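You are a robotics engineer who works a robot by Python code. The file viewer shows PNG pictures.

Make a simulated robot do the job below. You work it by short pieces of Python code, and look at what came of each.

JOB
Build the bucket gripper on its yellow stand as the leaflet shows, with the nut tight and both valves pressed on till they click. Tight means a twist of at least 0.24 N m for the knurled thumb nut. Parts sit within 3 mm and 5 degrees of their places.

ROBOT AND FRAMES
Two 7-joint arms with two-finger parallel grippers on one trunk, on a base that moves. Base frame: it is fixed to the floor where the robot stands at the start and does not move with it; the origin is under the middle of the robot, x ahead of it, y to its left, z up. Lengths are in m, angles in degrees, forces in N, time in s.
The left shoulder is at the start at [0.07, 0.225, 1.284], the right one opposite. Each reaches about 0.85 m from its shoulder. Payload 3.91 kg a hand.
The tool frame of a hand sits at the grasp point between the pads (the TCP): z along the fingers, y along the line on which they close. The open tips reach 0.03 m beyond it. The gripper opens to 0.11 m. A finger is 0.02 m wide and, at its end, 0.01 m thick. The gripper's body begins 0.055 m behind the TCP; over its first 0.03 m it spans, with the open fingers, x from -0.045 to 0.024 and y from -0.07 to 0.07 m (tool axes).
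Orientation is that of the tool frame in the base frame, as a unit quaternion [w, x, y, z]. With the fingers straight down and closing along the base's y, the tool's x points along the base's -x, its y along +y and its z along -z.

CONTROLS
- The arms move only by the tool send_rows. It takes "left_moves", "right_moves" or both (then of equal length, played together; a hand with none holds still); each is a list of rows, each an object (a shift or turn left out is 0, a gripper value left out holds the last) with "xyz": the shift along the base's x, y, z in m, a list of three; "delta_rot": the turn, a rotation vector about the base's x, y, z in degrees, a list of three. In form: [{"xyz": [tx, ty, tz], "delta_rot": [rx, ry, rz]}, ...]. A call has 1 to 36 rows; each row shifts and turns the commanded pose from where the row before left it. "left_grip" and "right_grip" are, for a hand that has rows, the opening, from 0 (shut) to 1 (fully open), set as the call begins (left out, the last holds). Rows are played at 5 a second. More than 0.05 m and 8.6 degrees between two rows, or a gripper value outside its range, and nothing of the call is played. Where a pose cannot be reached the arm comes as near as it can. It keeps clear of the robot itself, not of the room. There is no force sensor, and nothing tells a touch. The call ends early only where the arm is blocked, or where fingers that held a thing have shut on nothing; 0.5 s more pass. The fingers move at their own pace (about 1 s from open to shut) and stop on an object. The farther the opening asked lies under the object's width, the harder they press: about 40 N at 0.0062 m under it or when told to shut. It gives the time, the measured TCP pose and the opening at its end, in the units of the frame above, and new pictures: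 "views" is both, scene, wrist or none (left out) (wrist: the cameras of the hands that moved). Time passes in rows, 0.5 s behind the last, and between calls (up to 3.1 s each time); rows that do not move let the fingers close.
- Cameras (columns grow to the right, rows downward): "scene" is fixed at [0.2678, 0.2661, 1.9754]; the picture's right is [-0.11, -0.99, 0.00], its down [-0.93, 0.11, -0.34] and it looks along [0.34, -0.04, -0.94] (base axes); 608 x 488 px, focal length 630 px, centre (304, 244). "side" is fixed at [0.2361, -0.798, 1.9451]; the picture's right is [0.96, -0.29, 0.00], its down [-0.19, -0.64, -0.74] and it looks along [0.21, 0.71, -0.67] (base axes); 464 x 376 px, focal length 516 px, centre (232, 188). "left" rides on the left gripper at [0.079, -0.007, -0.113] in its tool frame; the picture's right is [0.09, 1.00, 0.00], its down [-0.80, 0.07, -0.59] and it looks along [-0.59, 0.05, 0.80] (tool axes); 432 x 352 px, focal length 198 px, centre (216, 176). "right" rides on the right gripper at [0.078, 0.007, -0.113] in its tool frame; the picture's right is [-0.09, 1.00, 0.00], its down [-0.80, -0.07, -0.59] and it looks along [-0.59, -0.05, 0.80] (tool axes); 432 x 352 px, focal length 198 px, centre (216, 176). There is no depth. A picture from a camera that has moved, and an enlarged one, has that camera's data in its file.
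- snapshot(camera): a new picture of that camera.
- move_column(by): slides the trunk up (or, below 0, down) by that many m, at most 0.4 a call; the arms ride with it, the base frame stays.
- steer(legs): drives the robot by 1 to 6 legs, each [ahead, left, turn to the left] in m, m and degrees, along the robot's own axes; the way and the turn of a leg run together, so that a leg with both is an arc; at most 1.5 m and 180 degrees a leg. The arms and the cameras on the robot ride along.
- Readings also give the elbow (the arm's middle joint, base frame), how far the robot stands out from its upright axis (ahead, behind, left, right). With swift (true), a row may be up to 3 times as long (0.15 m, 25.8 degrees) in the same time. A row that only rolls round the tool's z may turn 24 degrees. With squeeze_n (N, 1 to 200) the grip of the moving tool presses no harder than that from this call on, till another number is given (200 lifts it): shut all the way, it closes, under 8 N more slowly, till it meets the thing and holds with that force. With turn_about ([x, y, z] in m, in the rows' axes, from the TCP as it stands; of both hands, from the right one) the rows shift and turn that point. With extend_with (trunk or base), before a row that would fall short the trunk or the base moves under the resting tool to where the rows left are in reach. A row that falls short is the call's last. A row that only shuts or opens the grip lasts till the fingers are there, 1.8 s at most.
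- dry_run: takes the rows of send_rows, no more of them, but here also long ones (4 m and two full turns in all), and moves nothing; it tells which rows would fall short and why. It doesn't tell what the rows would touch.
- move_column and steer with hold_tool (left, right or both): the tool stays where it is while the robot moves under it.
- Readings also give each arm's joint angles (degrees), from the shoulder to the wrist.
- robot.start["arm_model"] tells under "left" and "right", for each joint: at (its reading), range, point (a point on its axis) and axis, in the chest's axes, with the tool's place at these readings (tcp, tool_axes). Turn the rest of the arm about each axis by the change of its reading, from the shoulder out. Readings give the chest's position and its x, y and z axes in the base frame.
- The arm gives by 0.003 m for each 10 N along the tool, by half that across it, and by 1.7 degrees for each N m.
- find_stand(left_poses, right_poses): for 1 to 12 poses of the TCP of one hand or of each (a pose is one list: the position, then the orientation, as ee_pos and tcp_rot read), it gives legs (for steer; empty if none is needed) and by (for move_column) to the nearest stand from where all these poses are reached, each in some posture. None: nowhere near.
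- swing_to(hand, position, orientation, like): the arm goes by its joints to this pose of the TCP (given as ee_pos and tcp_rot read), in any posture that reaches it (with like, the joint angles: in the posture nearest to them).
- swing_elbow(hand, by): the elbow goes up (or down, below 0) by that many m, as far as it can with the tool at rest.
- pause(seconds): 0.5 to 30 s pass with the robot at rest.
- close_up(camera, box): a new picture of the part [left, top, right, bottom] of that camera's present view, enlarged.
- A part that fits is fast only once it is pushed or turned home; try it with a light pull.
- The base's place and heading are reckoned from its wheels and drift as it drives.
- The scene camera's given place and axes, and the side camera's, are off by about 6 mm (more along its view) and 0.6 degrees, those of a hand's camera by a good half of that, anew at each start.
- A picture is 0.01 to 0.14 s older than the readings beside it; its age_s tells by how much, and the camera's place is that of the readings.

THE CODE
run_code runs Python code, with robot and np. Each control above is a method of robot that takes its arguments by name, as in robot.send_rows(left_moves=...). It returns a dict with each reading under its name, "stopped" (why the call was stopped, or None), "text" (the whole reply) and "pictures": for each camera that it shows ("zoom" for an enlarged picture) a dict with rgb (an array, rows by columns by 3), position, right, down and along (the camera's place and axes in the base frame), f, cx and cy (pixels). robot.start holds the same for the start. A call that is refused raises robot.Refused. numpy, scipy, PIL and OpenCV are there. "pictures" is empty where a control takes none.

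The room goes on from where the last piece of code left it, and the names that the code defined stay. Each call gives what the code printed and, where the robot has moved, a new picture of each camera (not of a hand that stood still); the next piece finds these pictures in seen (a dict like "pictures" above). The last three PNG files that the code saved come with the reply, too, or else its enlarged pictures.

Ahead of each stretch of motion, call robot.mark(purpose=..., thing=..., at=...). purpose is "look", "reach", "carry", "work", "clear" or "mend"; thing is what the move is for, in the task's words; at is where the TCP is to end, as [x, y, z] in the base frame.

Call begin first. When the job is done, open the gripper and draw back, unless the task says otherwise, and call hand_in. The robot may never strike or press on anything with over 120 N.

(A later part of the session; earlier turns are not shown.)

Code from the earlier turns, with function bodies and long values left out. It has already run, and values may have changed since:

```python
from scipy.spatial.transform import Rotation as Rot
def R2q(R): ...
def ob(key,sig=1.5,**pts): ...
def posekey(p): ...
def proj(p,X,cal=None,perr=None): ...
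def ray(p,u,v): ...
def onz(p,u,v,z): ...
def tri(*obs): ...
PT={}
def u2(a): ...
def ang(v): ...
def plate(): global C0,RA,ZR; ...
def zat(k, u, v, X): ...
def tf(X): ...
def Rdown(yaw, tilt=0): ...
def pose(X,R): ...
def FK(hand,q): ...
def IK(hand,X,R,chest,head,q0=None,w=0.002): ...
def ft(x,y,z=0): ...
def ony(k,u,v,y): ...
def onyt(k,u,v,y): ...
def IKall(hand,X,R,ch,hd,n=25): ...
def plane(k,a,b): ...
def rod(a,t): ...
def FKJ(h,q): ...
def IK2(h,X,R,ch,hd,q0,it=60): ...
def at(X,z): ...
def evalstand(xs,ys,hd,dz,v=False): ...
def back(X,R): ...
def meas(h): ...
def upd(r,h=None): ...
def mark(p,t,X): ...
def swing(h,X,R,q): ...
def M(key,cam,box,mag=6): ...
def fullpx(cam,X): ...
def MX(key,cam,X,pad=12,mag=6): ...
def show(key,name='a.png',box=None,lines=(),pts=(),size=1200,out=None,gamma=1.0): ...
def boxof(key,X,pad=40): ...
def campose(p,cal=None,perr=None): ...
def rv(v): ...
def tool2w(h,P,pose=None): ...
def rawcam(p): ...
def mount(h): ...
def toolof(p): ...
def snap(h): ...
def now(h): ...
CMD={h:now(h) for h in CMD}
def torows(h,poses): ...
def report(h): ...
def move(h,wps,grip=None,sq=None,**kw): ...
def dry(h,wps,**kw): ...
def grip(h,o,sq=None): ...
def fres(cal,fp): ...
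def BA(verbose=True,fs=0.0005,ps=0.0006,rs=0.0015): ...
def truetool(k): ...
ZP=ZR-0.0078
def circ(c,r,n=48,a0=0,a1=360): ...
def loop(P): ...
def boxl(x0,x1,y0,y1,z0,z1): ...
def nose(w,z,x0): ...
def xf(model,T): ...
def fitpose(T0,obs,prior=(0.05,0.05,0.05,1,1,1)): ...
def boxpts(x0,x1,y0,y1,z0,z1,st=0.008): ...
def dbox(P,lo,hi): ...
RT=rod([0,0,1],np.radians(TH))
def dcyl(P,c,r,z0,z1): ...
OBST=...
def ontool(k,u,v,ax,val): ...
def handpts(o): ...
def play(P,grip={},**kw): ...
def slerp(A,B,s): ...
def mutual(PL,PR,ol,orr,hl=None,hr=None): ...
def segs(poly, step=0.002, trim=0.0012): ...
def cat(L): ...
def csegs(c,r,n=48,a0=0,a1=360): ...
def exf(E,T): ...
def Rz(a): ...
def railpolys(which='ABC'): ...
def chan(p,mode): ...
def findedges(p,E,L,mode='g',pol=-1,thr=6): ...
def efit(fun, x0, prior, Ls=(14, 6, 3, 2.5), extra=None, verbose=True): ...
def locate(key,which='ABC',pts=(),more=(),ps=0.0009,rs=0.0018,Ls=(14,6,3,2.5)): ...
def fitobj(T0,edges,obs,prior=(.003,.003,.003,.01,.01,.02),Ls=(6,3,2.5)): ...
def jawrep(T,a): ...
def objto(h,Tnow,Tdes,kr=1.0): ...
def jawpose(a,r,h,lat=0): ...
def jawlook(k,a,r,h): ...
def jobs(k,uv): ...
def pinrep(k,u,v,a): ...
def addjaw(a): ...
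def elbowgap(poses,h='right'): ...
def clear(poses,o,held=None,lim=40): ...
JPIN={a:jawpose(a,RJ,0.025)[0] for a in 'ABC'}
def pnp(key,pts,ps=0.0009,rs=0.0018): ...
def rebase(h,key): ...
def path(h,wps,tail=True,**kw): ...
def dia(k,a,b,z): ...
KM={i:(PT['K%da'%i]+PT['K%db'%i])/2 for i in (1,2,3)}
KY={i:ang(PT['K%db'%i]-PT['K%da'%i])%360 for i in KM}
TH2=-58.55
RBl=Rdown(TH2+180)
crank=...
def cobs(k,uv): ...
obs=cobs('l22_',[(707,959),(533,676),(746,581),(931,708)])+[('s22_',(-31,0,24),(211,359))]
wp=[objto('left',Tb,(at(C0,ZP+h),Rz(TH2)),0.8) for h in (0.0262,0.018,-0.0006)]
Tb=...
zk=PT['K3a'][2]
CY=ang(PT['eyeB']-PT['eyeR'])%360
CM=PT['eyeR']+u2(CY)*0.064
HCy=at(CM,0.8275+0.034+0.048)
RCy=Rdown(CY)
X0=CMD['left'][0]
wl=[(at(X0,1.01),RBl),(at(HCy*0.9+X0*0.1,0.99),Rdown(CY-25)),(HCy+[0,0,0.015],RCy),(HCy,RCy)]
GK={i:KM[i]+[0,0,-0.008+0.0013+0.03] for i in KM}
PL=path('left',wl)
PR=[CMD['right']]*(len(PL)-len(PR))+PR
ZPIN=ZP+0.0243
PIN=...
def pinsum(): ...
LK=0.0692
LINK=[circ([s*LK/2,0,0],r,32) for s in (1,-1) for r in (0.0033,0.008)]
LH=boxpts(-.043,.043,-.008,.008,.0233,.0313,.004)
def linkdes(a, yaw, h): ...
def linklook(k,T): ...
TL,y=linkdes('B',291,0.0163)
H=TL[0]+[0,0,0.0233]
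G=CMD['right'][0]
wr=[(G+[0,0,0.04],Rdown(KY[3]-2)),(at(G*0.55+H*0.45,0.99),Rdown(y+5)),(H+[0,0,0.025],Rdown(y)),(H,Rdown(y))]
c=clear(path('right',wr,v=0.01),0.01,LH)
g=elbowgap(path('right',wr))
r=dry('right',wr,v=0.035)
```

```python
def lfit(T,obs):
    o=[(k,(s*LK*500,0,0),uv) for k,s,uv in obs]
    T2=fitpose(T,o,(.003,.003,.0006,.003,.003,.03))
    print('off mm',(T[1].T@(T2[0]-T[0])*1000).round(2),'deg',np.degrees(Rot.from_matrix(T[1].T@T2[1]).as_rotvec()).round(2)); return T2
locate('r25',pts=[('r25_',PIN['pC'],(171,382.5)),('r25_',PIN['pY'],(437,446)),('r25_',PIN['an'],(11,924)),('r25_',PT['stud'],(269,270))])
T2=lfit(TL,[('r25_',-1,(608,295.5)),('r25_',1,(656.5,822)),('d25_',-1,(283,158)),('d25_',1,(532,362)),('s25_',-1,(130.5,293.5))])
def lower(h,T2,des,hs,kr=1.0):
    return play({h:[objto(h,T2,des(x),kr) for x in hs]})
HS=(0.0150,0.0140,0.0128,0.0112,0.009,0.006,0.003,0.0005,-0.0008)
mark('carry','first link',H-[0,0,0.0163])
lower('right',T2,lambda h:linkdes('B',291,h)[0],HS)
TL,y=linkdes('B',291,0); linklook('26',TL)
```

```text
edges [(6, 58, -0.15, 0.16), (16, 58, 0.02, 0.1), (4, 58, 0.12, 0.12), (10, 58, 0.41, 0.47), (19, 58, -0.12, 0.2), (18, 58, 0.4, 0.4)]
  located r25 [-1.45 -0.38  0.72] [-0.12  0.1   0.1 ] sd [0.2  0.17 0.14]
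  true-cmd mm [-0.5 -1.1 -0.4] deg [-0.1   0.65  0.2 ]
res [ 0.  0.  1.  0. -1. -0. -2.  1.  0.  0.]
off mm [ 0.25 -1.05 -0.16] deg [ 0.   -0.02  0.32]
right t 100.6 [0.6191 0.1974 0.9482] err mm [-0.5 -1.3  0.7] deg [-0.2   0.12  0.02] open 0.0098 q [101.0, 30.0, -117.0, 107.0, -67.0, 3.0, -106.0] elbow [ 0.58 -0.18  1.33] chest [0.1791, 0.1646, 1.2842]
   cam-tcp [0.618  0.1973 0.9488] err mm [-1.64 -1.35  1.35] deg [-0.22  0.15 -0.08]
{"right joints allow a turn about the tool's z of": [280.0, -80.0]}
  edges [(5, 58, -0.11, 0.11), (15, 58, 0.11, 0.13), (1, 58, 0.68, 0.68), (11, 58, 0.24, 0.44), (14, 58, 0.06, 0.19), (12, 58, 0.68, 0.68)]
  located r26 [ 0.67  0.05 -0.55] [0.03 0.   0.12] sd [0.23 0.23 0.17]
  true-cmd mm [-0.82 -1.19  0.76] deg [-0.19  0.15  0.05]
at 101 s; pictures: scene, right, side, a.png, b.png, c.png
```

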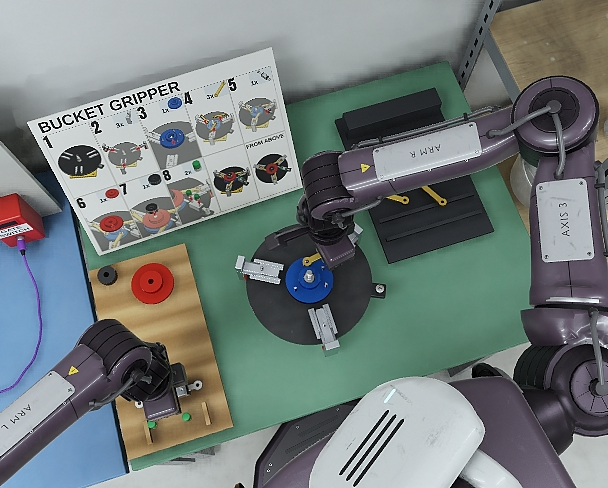

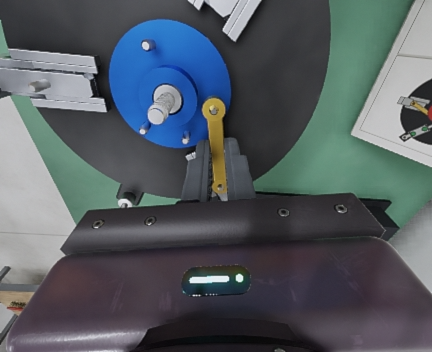

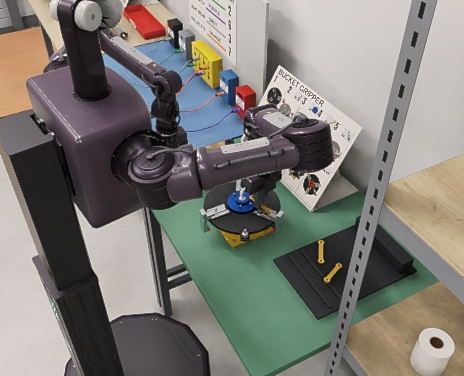

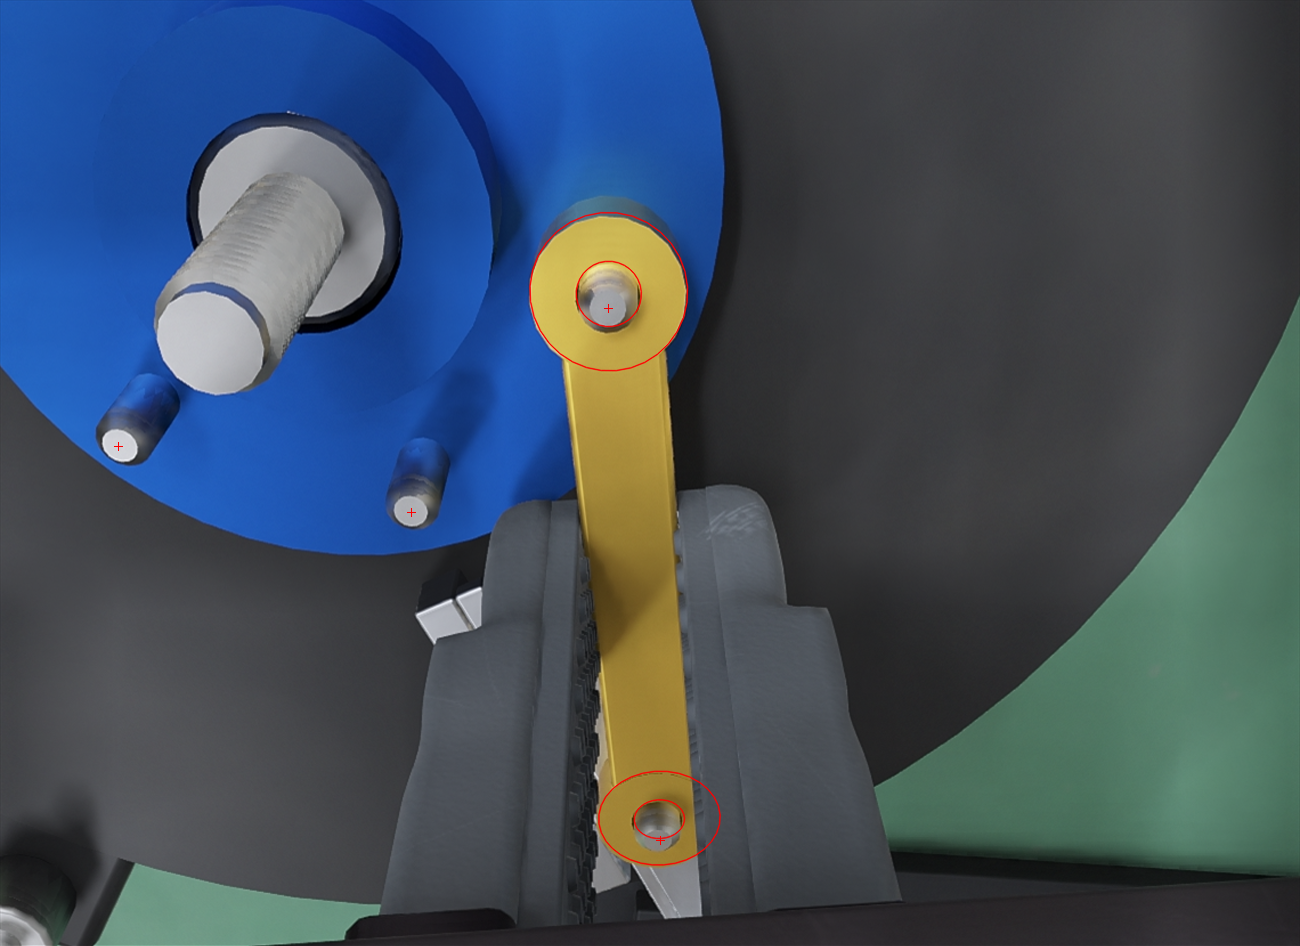

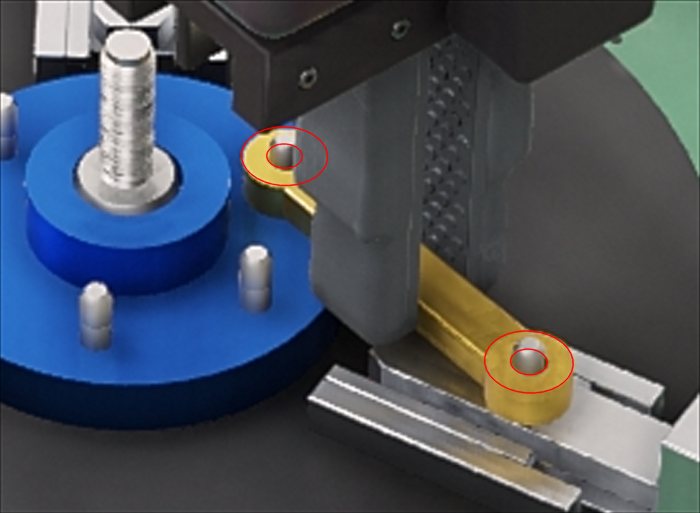

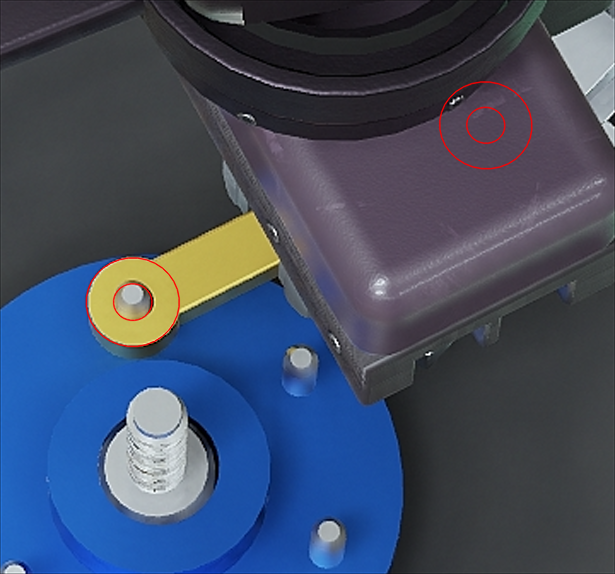

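```python
CMD['right']=(CMD['right'][0]+[-0.0002,-0.0004,0],rv(np.radians([0.05,0.35,0]))@CMD['right'][1])
X0,R0=CMD['right']; G=GK[1]; RG=Rdown(KY[1])
wr=[(X0+[0,0,0.04],R0),(at(G*0.8+X0*0.2,0.975),slerp(R0,RG,0.85)),(G+[0,0,0.035],RG),(G,RG)]
PR=path('right',wr,v=0.035,ramp=3.2)
c=clear(path('right',wr,v=0.01),0.019); g=elbowgap(PR); print(g); r=dry('right',wr,v=0.035)
assert g>25 and min(c.values())>1 and 'every row is in reach' in r['text']
mark('clear','first link',X0+[0,0,0.04]); grip('right',0.019)
mark('reach','second link',G); play({'right':PR})
M('r27','right',[160,80,400,205]); show('r27','a.png',pts=[PT[n] for n in ('K1a','K1b','K2a','K2b')],size=1200)
MX('s27','scene',list(JPIN.values())+[PT['anchor']],10); show('s27','b.png',pts=PIN.values(),size=1500)
```

```text
clear {'fingers-table': 8.7, 'fingers-plate': 7.0, 'fingers-stud': 30.9, 'fingers-jawB': 3.9, 'fingers-hub': 17.4, 'fingers-pY': 3.3}
51
13 rows: every row is in reach
right t 101.4 [0.6196 0.1985 0.9474] err mm [ 0.2  0.2 -0.1] deg [-0.25 -0.23  0.02] open 0.019 q [101.0, 30.0, -117.0, 107.0, -67.0, 3.0, -106.0] elbow [ 0.59 -0.18  1.32] chest [0.1793, 0.1646, 1.2841]
   cam-tcp [0.6198 0.197  0.9469] err mm [ 0.3  -1.21 -0.54] deg [-0.25 -0.01 -0.06]
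{"right joints allow a turn about the tool's z of": [280.0, -80.0]}
right t 104.6 [0.7522 0.0515 0.8578] err mm [-1.1 -0.1 -0.9] deg [-0.23 -0.28 -0.15] open 0.019 q [90.0, 44.0, -122.0, 83.0, -58.0, 3.0, -97.0] elbow [ 0.56 -0.25  1.28] chest [0.1802, 0.1637, 1.2817]
   cam-tcp [0.7535 0.0512 0.8574] err mm [ 0.2  -0.46 -1.31] deg [-0.17 -0.22 -0.13]
{"right joints allow a turn about the tool's z of": [280.0, -80.0]}
at 105 s; pictures: scene, right, side, a.png, b.png
```

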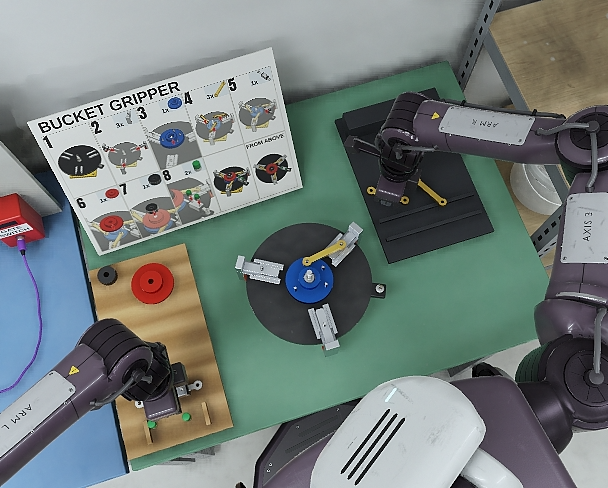

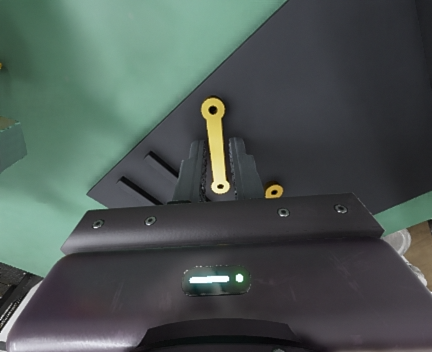

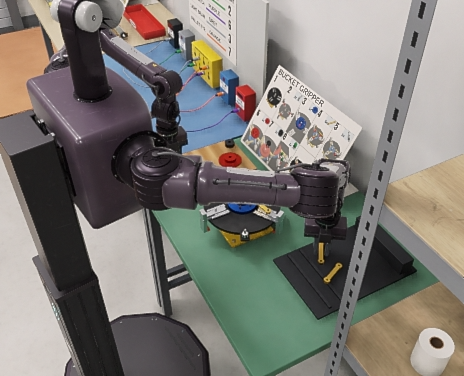

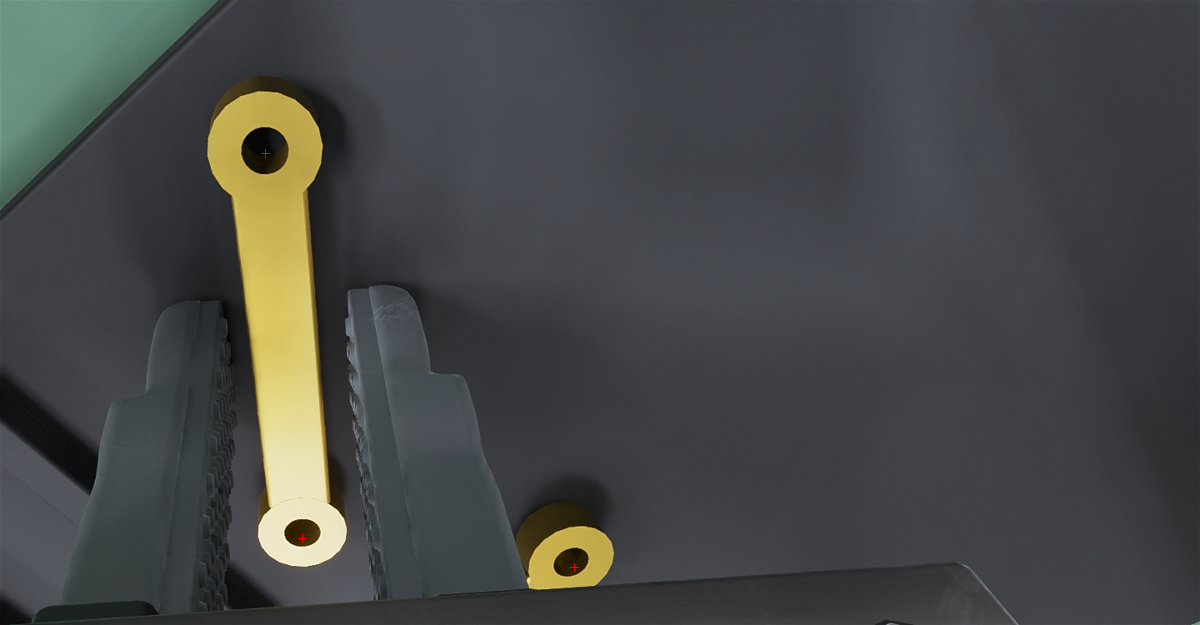

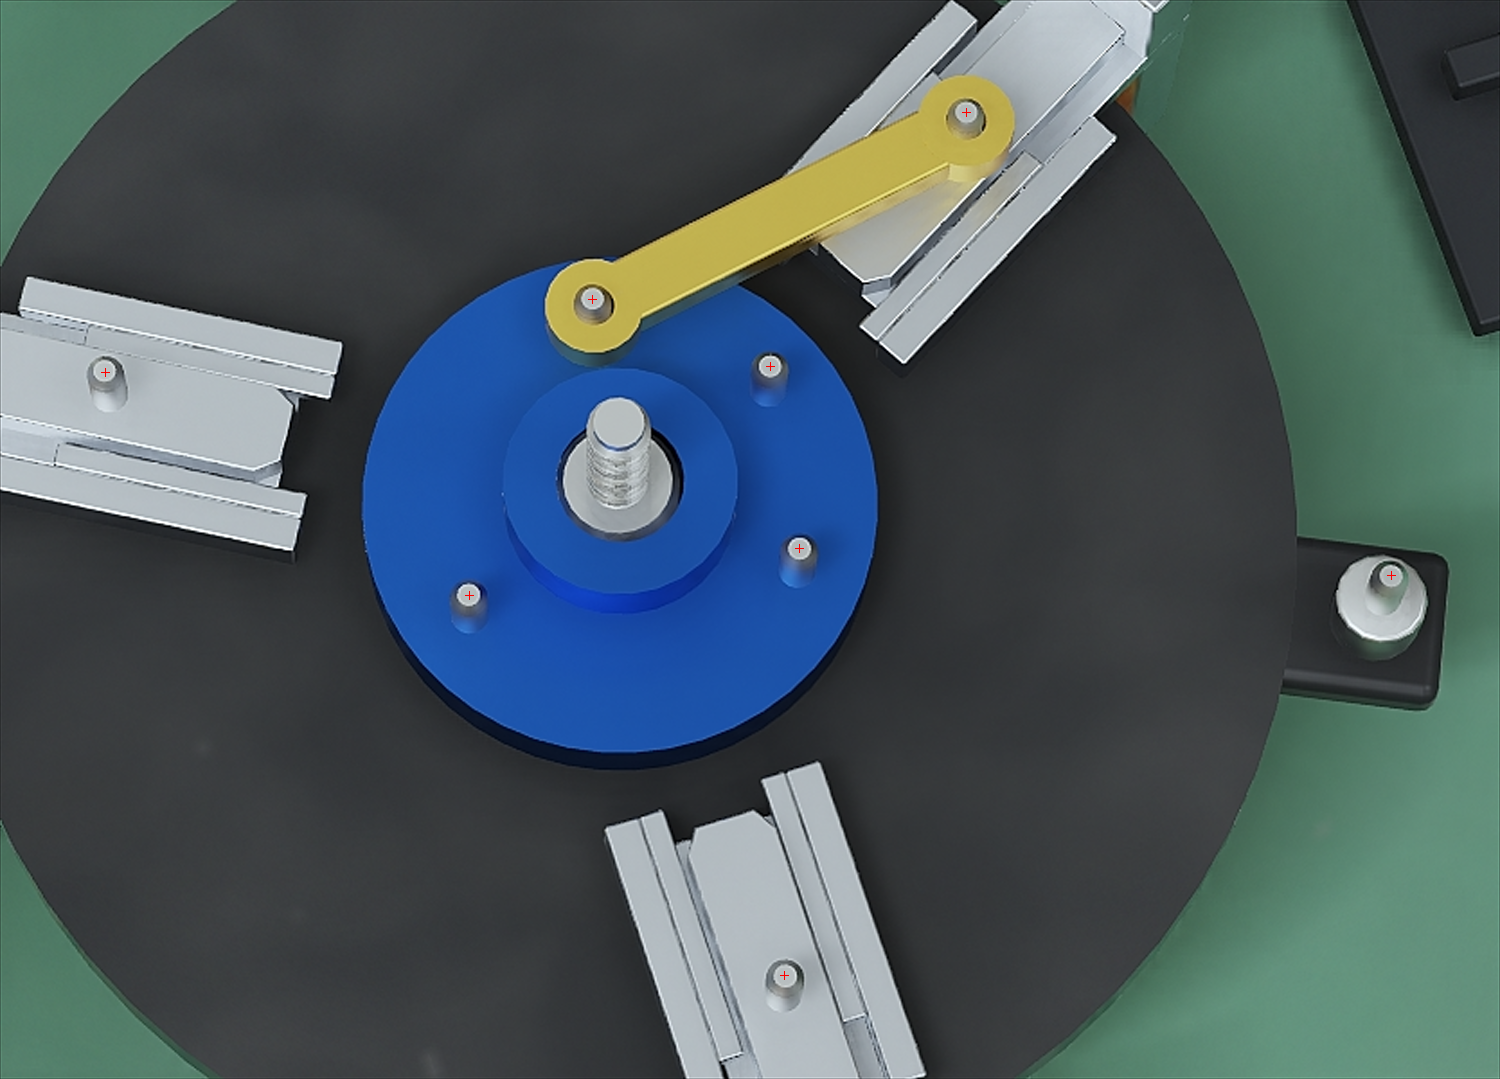

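```python
pnp('r27',[('r27_',PT[n],uv) for n,uv in dict(K1a=(265,150.5),K1b=(302.5,532.5),K2a=(571,562)).items()])
TL,y=linkdes('A',231,0.0163); H=TL[0]+[0,0,0.0233]; G=CMD['right'][0]
wr=[(G+[0,0,0.06],RG),(at(G*0.75+H*0.25,0.985),Rdown(y+9)),(at(H+[0.02,-0.005,0],1.0),Rdown(y)),(H+[0,0,0.02],Rdown(y)),(H,Rdown(y))]
c=clear(path('right',wr,v=0.01),0.01,LH); g=elbowgap(path('right',wr)); print(g); r=dry('right',wr,v=0.035)
if g>25 and min(c.values())>2 and 'every row is in reach' in r['text']:
    grip('right',0)
    mark('carry','second link',H-[0,0,0.0163]); move('right',wr,v=0.035); linklook('28',TL)
```

```text
pnp [0.08 0.01 1.43] [-0.04  0.01  0.01] [-0. -0. -1.  1.  1.  0.]
  true-cmd mm [ 0.27 -0.54  0.18] deg [-0.22 -0.21 -0.12]
clear {'fingers-table': 11.4, 'fingers-plate': 21.4, 'fingers-stud': 29.1, 'fingers-jawA': 18.1, 'fingers-jawB': 25.8, 'fingers-hub': 19.0, 'held-table': 10.1, 'held-plate': 20.1, 'held-stud': 3.7, 'held-jawA': 3.3, 'held-jawB': 25.2, 'held-hub': 4.6, 'held-pY': 36.1}
46
15 rows: every row is in reach
right t 106.1 [0.7532 0.0521 0.8577] err mm [-0.1  0.5 -1. ] deg [-0.23 -0.28 -0.15] open 0.0101 q [90.0, 44.0, -122.0, 83.0, -58.0, 4.0, -97.0] elbow [ 0.56 -0.25  1.27] chest [0.1803, 0.1636, 1.2817]
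   cam-tcp [0.7553 0.0515 0.8585] err mm [ 1.97 -0.08 -0.12] deg [-0.24 -0.22 -0.15]
{"right joints allow a turn about the tool's z of": [280.0, -80.0]}
right t 109.9 [0.5818 0.2819 0.966 ] err mm [ 0.9 -1.   1.6] deg [-0.05 -0.15 -0.02] open 0.01 q [100.0, 15.0, -112.0, 101.0, -70.0, 6.0, -36.0] elbow [ 0.6  -0.11  1.33] chest [0.1802, 0.1651, 1.2845]
   cam-tcp [0.5821 0.2825 0.9651] err mm [ 1.18 -0.43  0.7 ] deg [-0.1  0.   0. ]
{"right joints allow a turn about the tool's z of": [210.0, -150.0]}
  edges [(35, 58, 0.11, 0.33), (54, 58, 0.42, 0.42), (40, 58, -0.15, 0.23), (32, 58, -0.16, 0.2), (0, 58, None, None), (3, 58, 0.12, 0.12)]
  located r28 [-0.7  -0.46  0.61] [0.07 0.01 0.01] sd [0.25 0.2  0.23]
  true-cmd mm [ 0.46 -0.75  1.25] deg [-0.03  0.02  0.01]
at 110 s; pictures: scene, right, side, a.png, b.png, c.png
```

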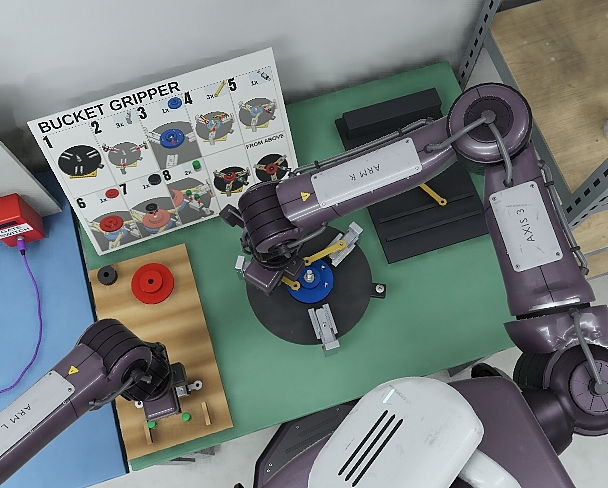

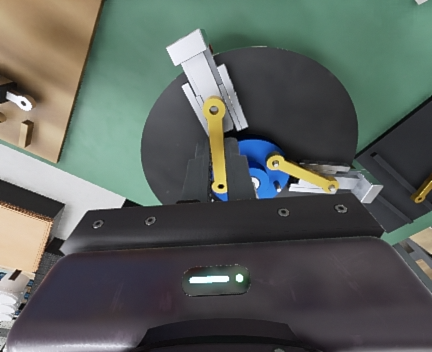

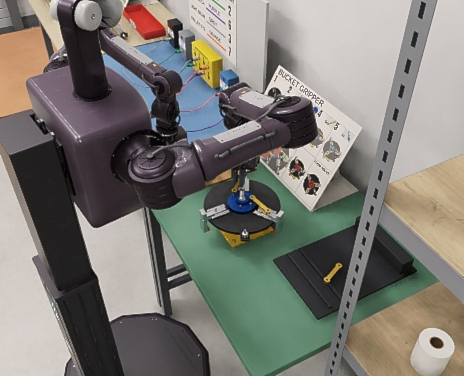

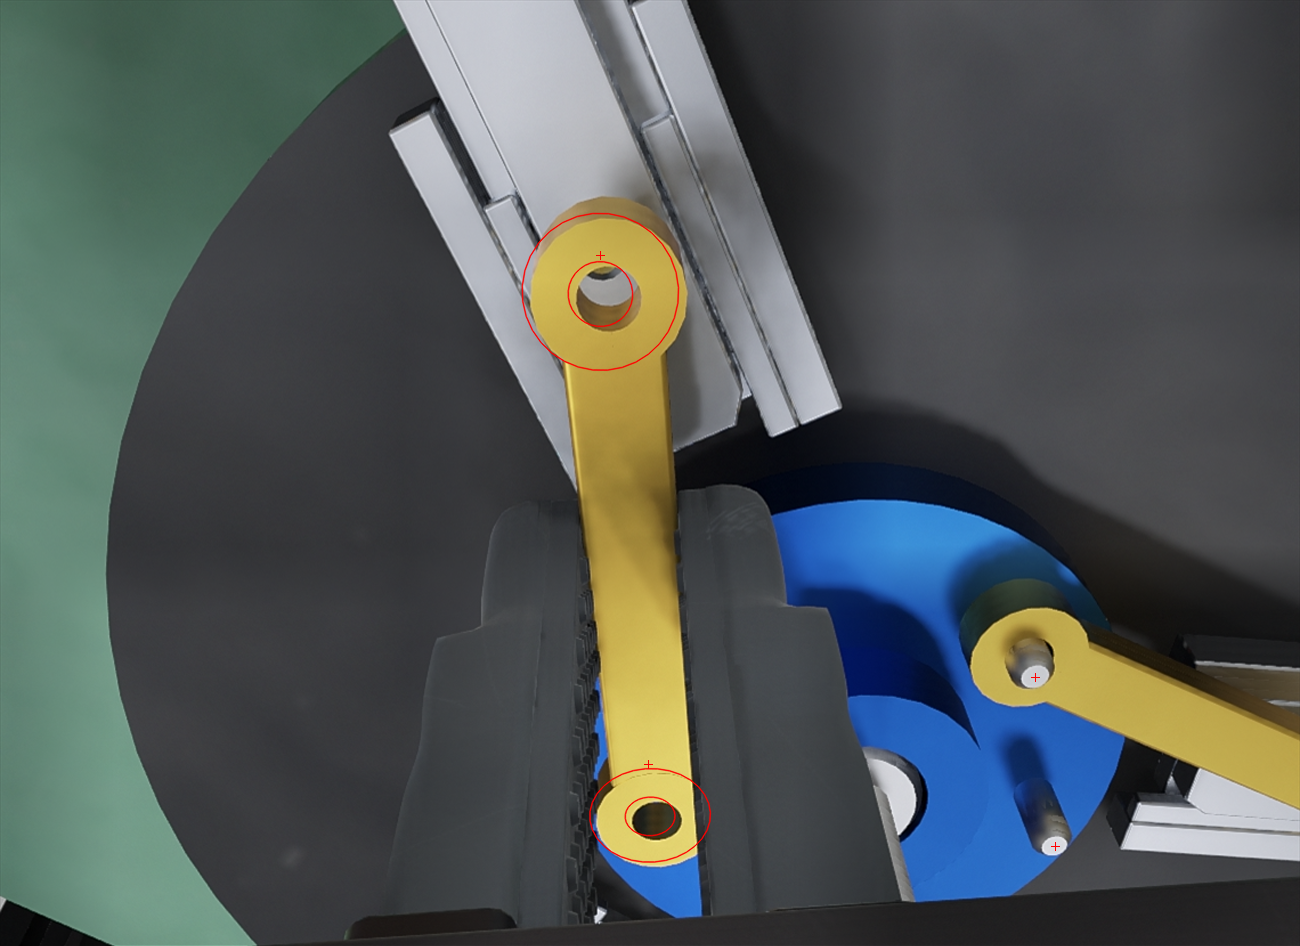

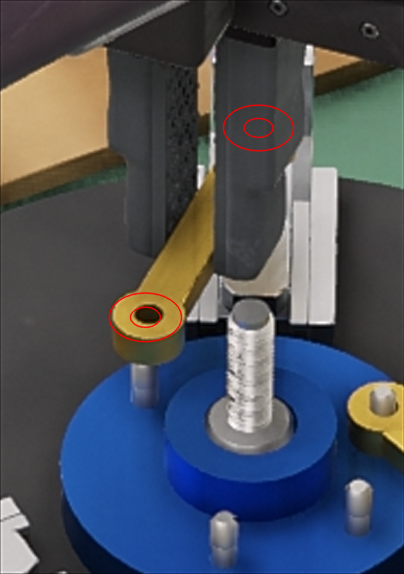

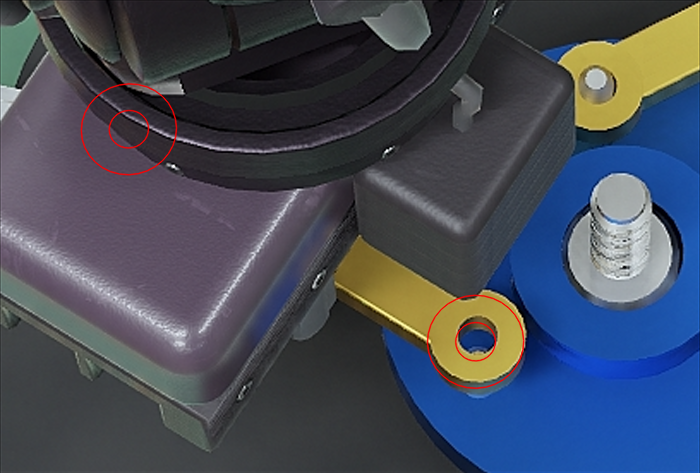

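```python
def lfit(T,obs):
    o=[(k,(s*LK*500,0,0),uv) for k,s,uv in obs]
    T2=fitpose(T,o,(.003,.003,.001,.003,.003,.03))
    print('off mm',(T[1].T@(T2[0]-T[0])*1000).round(2),'deg',np.degrees(Rot.from_matrix(T[1].T@T2[1]).as_rotvec()).round(2)); return T2
locate('r28',pts=[('r28_',PIN['pB'],(1034.5,677)),('r28_',PIN['pY'],(1054,846))])
T2=lfit(TL,[('r28_',-1,(609,298)),('r28_',1,(656.5,820.5)),('d28_',1,(148,314.5)),('s28_',1,(477,334))])
mark('carry','second link',H-[0,0,0.0163])
lower('right',T2,lambda h:linkdes('A',231,h)[0],(0.0158,0.0144,0.0130,0.0114,0.0095,0.0065,0.0035,0.001,-0.0006))
TL,y=linkdes('A',231,0); linklook('29',TL)
```

```text
edges [(35, 58, 0.09, 0.26), (54, 58, 0.35, 0.38), (40, 58, -0.19, 0.25), (32, 58, -0.22, 0.32), (0, 58, None, None), (3, 58, -0.18, 0.27)]
  located r28 [-0.66 -0.51  0.73] [0.09 0.02 0.02] sd [0.25 0.2  0.22]
  true-cmd mm [ 0.5  -0.78  1.36] deg [-0.01  0.03  0.02]
res [-0. -1. -0.  1.  1. -0.  1.  1.]
off mm [-0.04  0.88  1.17] deg [ 0.    0.03 -0.03]
right t 111.9 [0.5806 0.2831 0.9483] err mm [ 0.4 -0.4  2. ] deg [-0.18 -0.12 -0.05] open 0.01 q [98.0, 14.0, -113.0, 100.0, -68.0, 4.0, -37.0] elbow [ 0.6  -0.1   1.32] chest [0.1799, 0.1649, 1.2846]
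   cam-tcp [0.5814 0.2848 0.9469] err mm [1.17 1.37 0.61] deg [ 0.06 -0.05  0.  ]
{"right joints allow a turn about the tool's z of": [210.0, -150.0]}
  edges [(28, 58, 0.05, 0.26), (49, 58, 0.33, 0.34), (39, 58, -0.1, 0.12), (3, 58, -0.01, 0.09), (0, 58, None, None), (0, 58, None, None)]
  located r29 [-0.57 -1.64  0.85] [-0.06  0.01 -0.03] sd [0.25 0.2  0.21]
  true-cmd mm [ 0.56 -0.36  1.54] deg [-0.01 -0.04 -0.03]
at 112 s; pictures: scene, right, side, a.png, b.png, c.png
```

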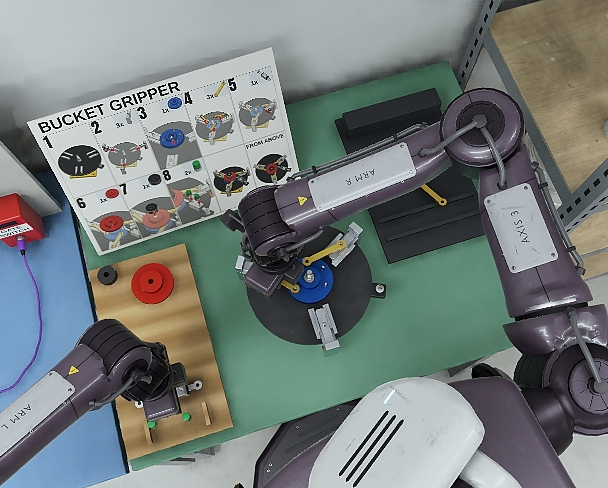

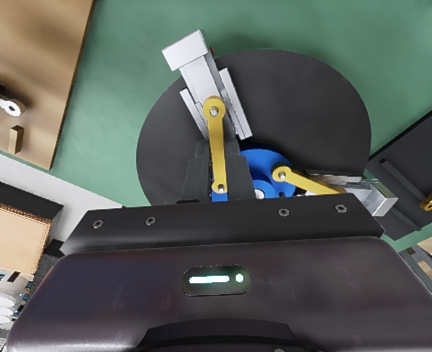

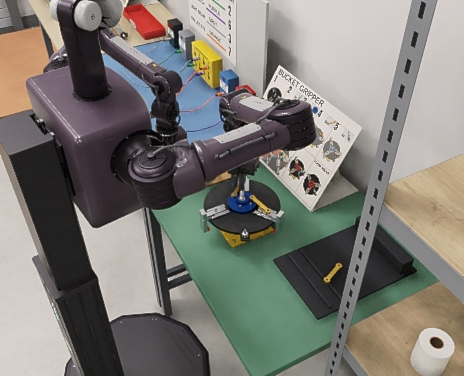

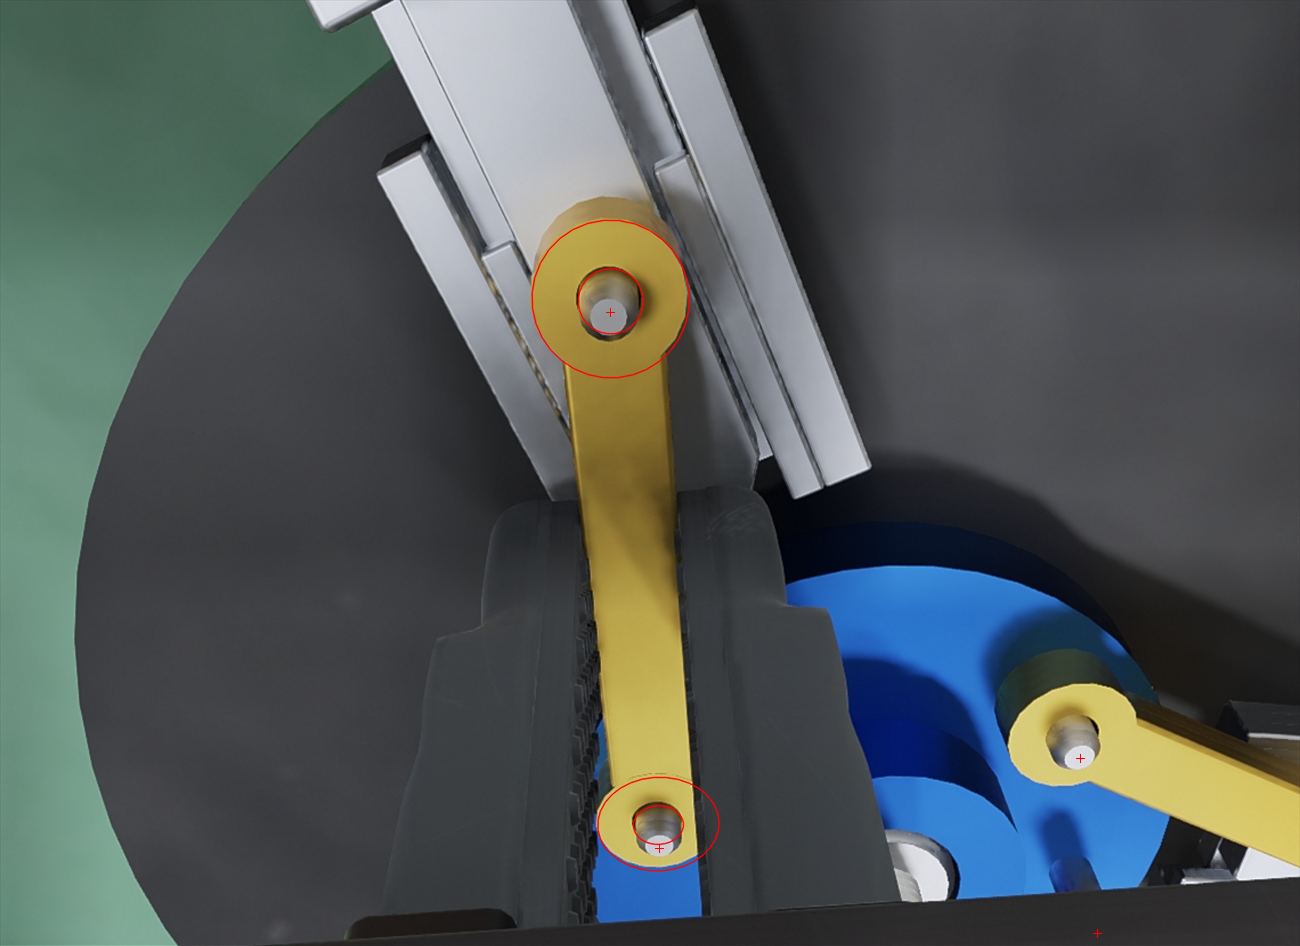

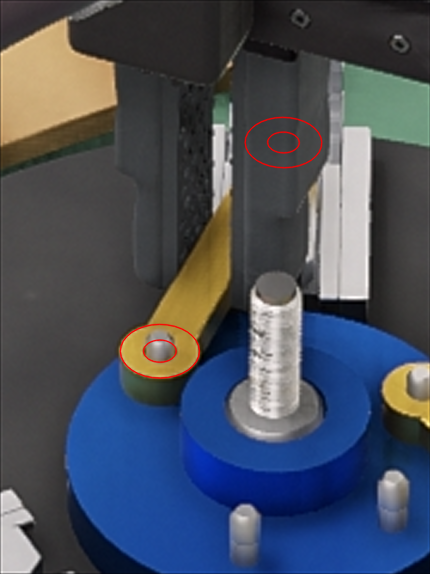

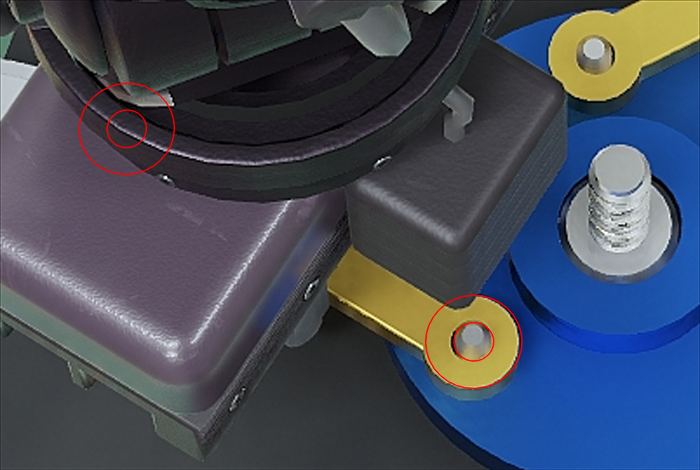

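```python
zr=tri(('r5_',1076,481),('r1b',2,432))
print('ridge',[tf(onz('r1b',*uv,0.8335)) for uv in ((400,322),(400,385))])
OBST['ridge']=lambda P:dbox(P@RT,[.698,-.26,.82],[.709,-.06,.836])
OBST['linkB']=lambda P,T=linkdes('B',291,0)[0]:dbox((P-T[0])@T[1],[-.043,-.008,-.008],[.043,.008,.004])
x=PT['K2b']-PT['K2a']; x/=np.linalg.norm(x); yv=np.cross([0,0,1],x); yv/=np.linalg.norm(yv); Rl=np.array([x,yv,np.cross(x,yv)]).T; print(np.degrees(np.arcsin(x[2])))
RG=Rl@Rdown(0); G=KM[2]+Rl[:,2]*0.0231
CMD['right']=(CMD['right'][0]+[0.0003,-0.0005,0.0004],CMD['right'][1])
X0,R0=CMD['right']
wr=[(X0+[0,0,0.055],R0),(at(G*0.3+X0*0.7,1.01),slerp(R0,RG,0.3)),(at(G*0.85+X0*0.15,0.96),slerp(R0,RG,0.9)),(G+Rl[:,2]*0.035,RG),(G,RG)]
PR=path('right',wr,v=0.04,ramp=3.2)
c=clear(path('right',wr,v=0.01),0.02); g=elbowgap(PR); print(g); r=dry('right',wr,v=0.04)
assert g>25 and min(c.values())>1 and c.get('fingers-stud',99)>8 and 'every row is in reach' in r['text']
mark('clear','second link',X0+[0,0,0.055]); grip('right',0.02)
mark('reach','third link',G); play({'right':PR})
M('r30','right',[160,80,280,205]); show('r30','a.png',pts=[PT[n] for n in ('K2a','K2b')],size=900)
MX('s30','scene',list(JPIN.values())+[PT['anchor']],10); show('s30','b.png',pts=PIN.values(),size=1500)
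```

```text
ridge [array([ 0.7068, -0.1183,  0.8335]), array([ 0.6993, -0.1188,  0.8335])]
6.543215523593105
clear {'fingers-table': 12.2, 'fingers-plate': 6.1, 'fingers-stud': 17.9, 'fingers-jawA': 2.8, 'fingers-jawB': 25.1, 'fingers-hub': 16.5, 'fingers-ridge': 4.3, 'fingers-linkB': 27.7}
35
16 rows: every row is in reach
right t 113.0 [0.5811 0.2839 0.9462] err mm [ 0.6  0.9 -0.5] deg [-0.18 -0.12 -0.05] open 0.0198 q [98.0, 14.0, -113.0, 100.0, -68.0, 4.0, -37.0] elbow [ 0.6  -0.1   1.32] chest [0.1799, 0.1651, 1.2845]
   cam-tcp [0.5808 0.284  0.9474] err mm [0.35 1.01 0.71] deg [-0.05 -0.07 -0.06]
{"right joints allow a turn about the tool's z of": [210.0, -150.0]}
right t 117.2 [ 0.753  -0.029   0.8628] err mm [-0.6 -0.3 -0.3] deg [ 0.08 -0.    0.07] open 0.0198 q [91.0, 50.0, -124.0, 79.0, -64.0, 8.0, -77.0] elbow [ 0.54 -0.27  1.27] chest [0.1796, 0.1625, 1.2831]
   cam-tcp [ 0.7539 -0.0292  0.8629] err mm [ 0.26 -0.41 -0.24] deg [-0.02  0.27  0.2 ]
{"right joints allow a turn about the tool's z of": [260.0, -100.0]}
at 117 s; pictures: scene, right, side, a.png, b.png
```

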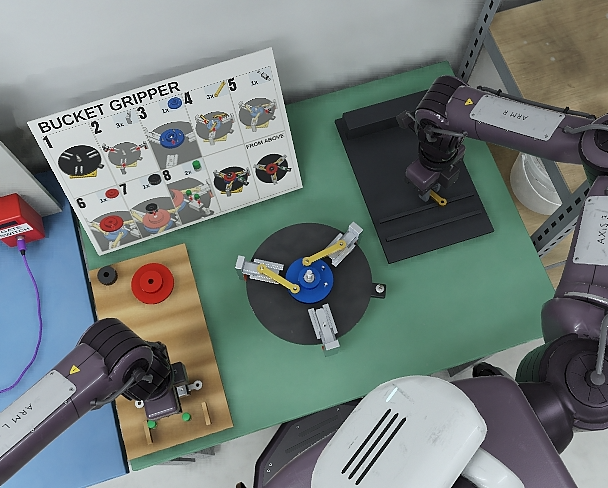

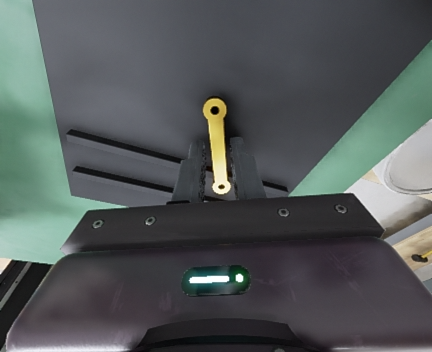

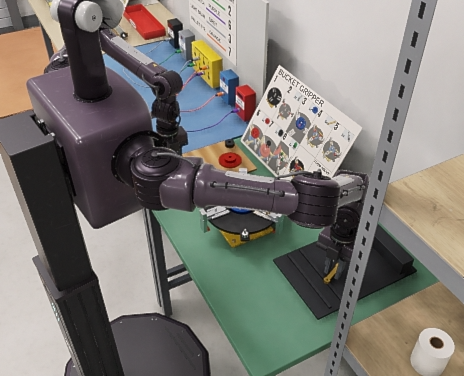

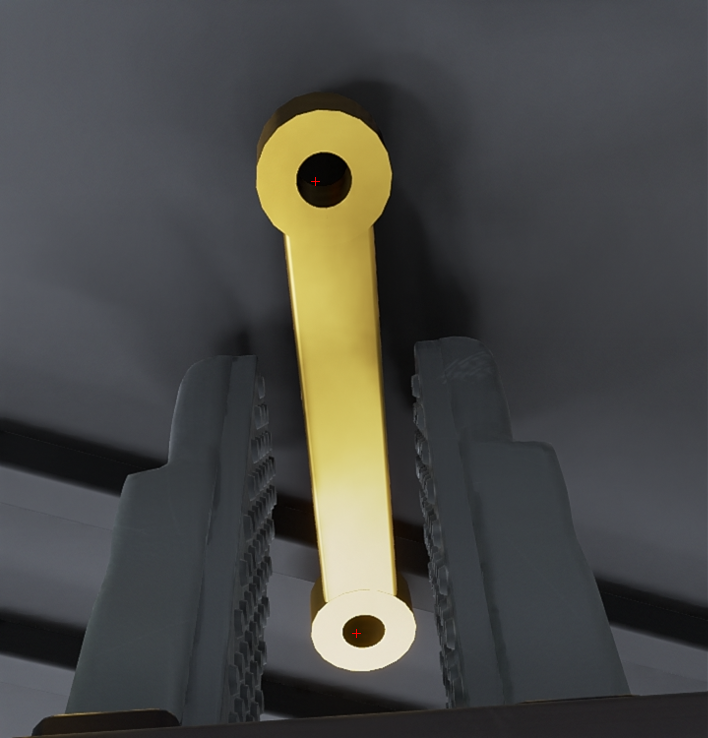

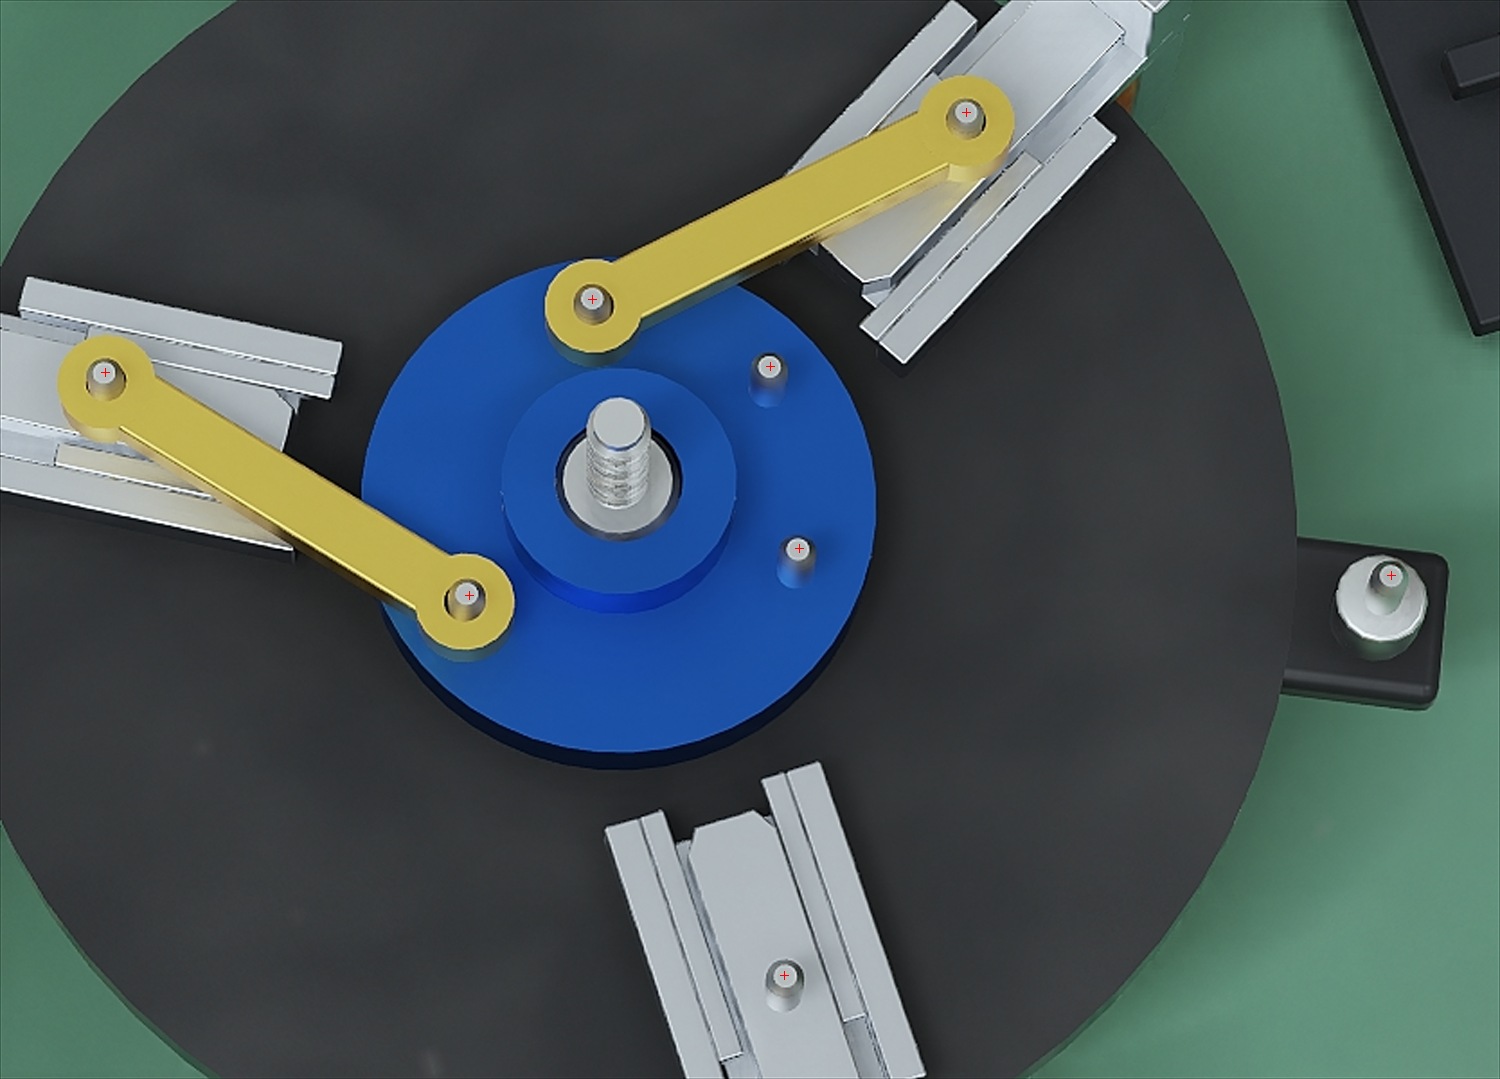

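```python
PIN.update({n:onz('s30_',u+0.3,v+0.3,ZPIN) for n,(u,v) in dict(pA=(467,594),pY=(769,366),pC=(798,549)).items()}); pinsum()
TL,y=linkdes('C',171,0.0163); H=TL[0]+[0,0,0.0231]; G=CMD['right'][0]; RH=Rdown(y)
wr=[(G+[0,0,0.05],RG),(at(G*0.6+H*0.4,0.985),slerp(RG,RH,0.6)),(at(H+[0.005,-0.025,0],0.992),RH),(H+[0,0,0.016],RH),(H,RH)]
c=clear(path('right',wr,v=0.01),0.01,LH); g=elbowgap(path('right',wr)); print(g); r=dry('right',wr,v=0.035)
c.pop('held-ridge',0)
assert g>25 and min(c.values())>2 and c.get('held-stud',99)>8 and 'every row is in reach' in r['text']
grip('right',0)
mark('carry','third link',H-[0,0,0.0163]); move('right',wr,v=0.035); linklook('31',TL)
```

```text
A 69.57 51.18 r 84.9
B 69.28 -68.77 r 85.19
C 69.47 171.15 r 84.91
cyl 105.36 -115.93
clear {'fingers-table': 15.0, 'fingers-plate': 21.2, 'fingers-stud': 31.3, 'fingers-anchor': 34.7, 'fingers-jawC': 17.9, 'fingers-jawB': 31.1, 'fingers-hub': 19.2, 'fingers-ridge': 6.5, 'fingers-linkB': 38.9, 'held-table': 9.9, 'held-plate': 19.9, 'held-stud': 16.5, 'held-anchor': 28.2, 'held-jawC': 3.1, 'held-jawB': 23.3, 'held-hub': 4.6, 'held-pY': 19.7, 'held-ridge': 1.2, 'held-linkB': 30.4}
25
16 rows: every row is in reach
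Traceback (most recent call last):
  File "code66", line 7, in <module>
    assert g>25 and min(c.values())>2 and c.get('held-stud',99)>8 and 'every row is in reach' in r['text']
           ^^^^^^^^^^^^^^^^^^^^^^^^^^^^^^^^^^^^^^^^^^^^^^^^^^^^^^^^^^^^^^^^^^^^^^^^^^^^^^^^^^^^^^^^^^^^^^^
AssertionError
at 117 s; pictures: scene, side
```

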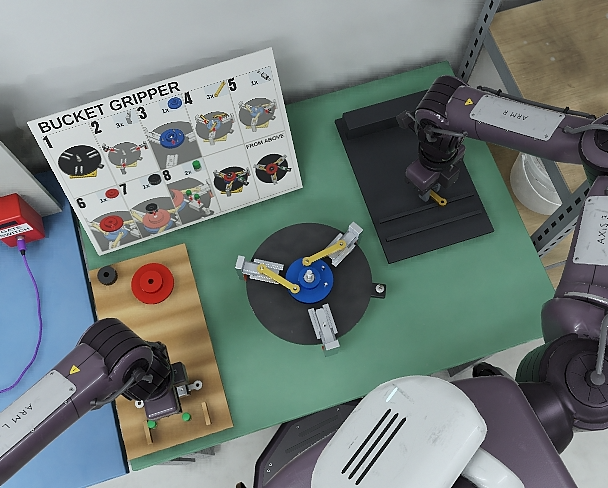

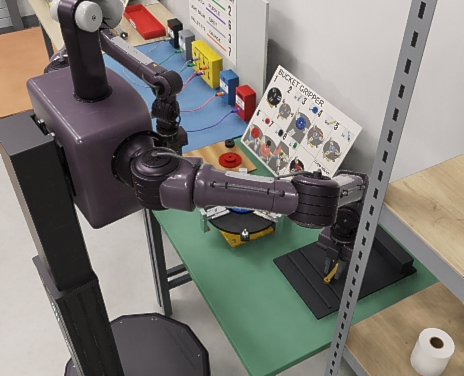

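```python
wr=[(G+ft(0.002,0.003,0.035),slerp(RG,Rdown(KY[2]),0.5)),(ft(0.70,-0.06,0.975),Rdown(195)),(ft(0.62,0.03,1.0),Rdown(178)),(at(H+[0.003,-0.012,0],0.99),RH),(H+[0,0,0.014],RH),(H,RH)]
c=clear(path('right',wr,v=0.01),0.01,LH); g=elbowgap(path('right',wr)); print(g); r=dry('right',wr,v=0.035)
c.pop('held-ridge',0)
assert g>25 and min(c.values())>2 and c.get('held-stud',99)>8 and 'every row is in reach' in r['text']
grip('right',0)
mark('carry','third link',H-[0,0,0.0163]); move('right',wr,v=0.035); linklook('31',TL)
```

```text
clear {'fingers-table': 15.0, 'fingers-plate': 21.2, 'fingers-stud': 30.2, 'fingers-jawC': 17.9, 'fingers-jawB': 23.4, 'fingers-hub': 19.2, 'fingers-ridge': 6.8, 'fingers-linkB': 36.1, 'held-table': 10.1, 'held-plate': 19.9, 'held-stud': 16.5, 'held-jawC': 3.1, 'held-jawB': 24.0, 'held-hub': 4.6, 'held-pY': 19.7, 'held-ridge': 1.3, 'held-linkB': 33.7}
25
15 rows: every row is in reach
Traceback (most recent call last):
  File "code67", line 5, in <module>
    assert g>25 and min(c.values())>2 and c.get('held-stud',99)>8 and 'every row is in reach' in r['text']
           ^^^^^^^^^^^^^^^^^^^^^^^^^^^^^^^^^^^^^^^^^^^^^^^^^^^^^^^^^^^^^^^^^^^^^^^^^^^^^^^^^^^^^^^^^^^^^^^
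AssertionError
at 117 s; pictures: scene, side
```

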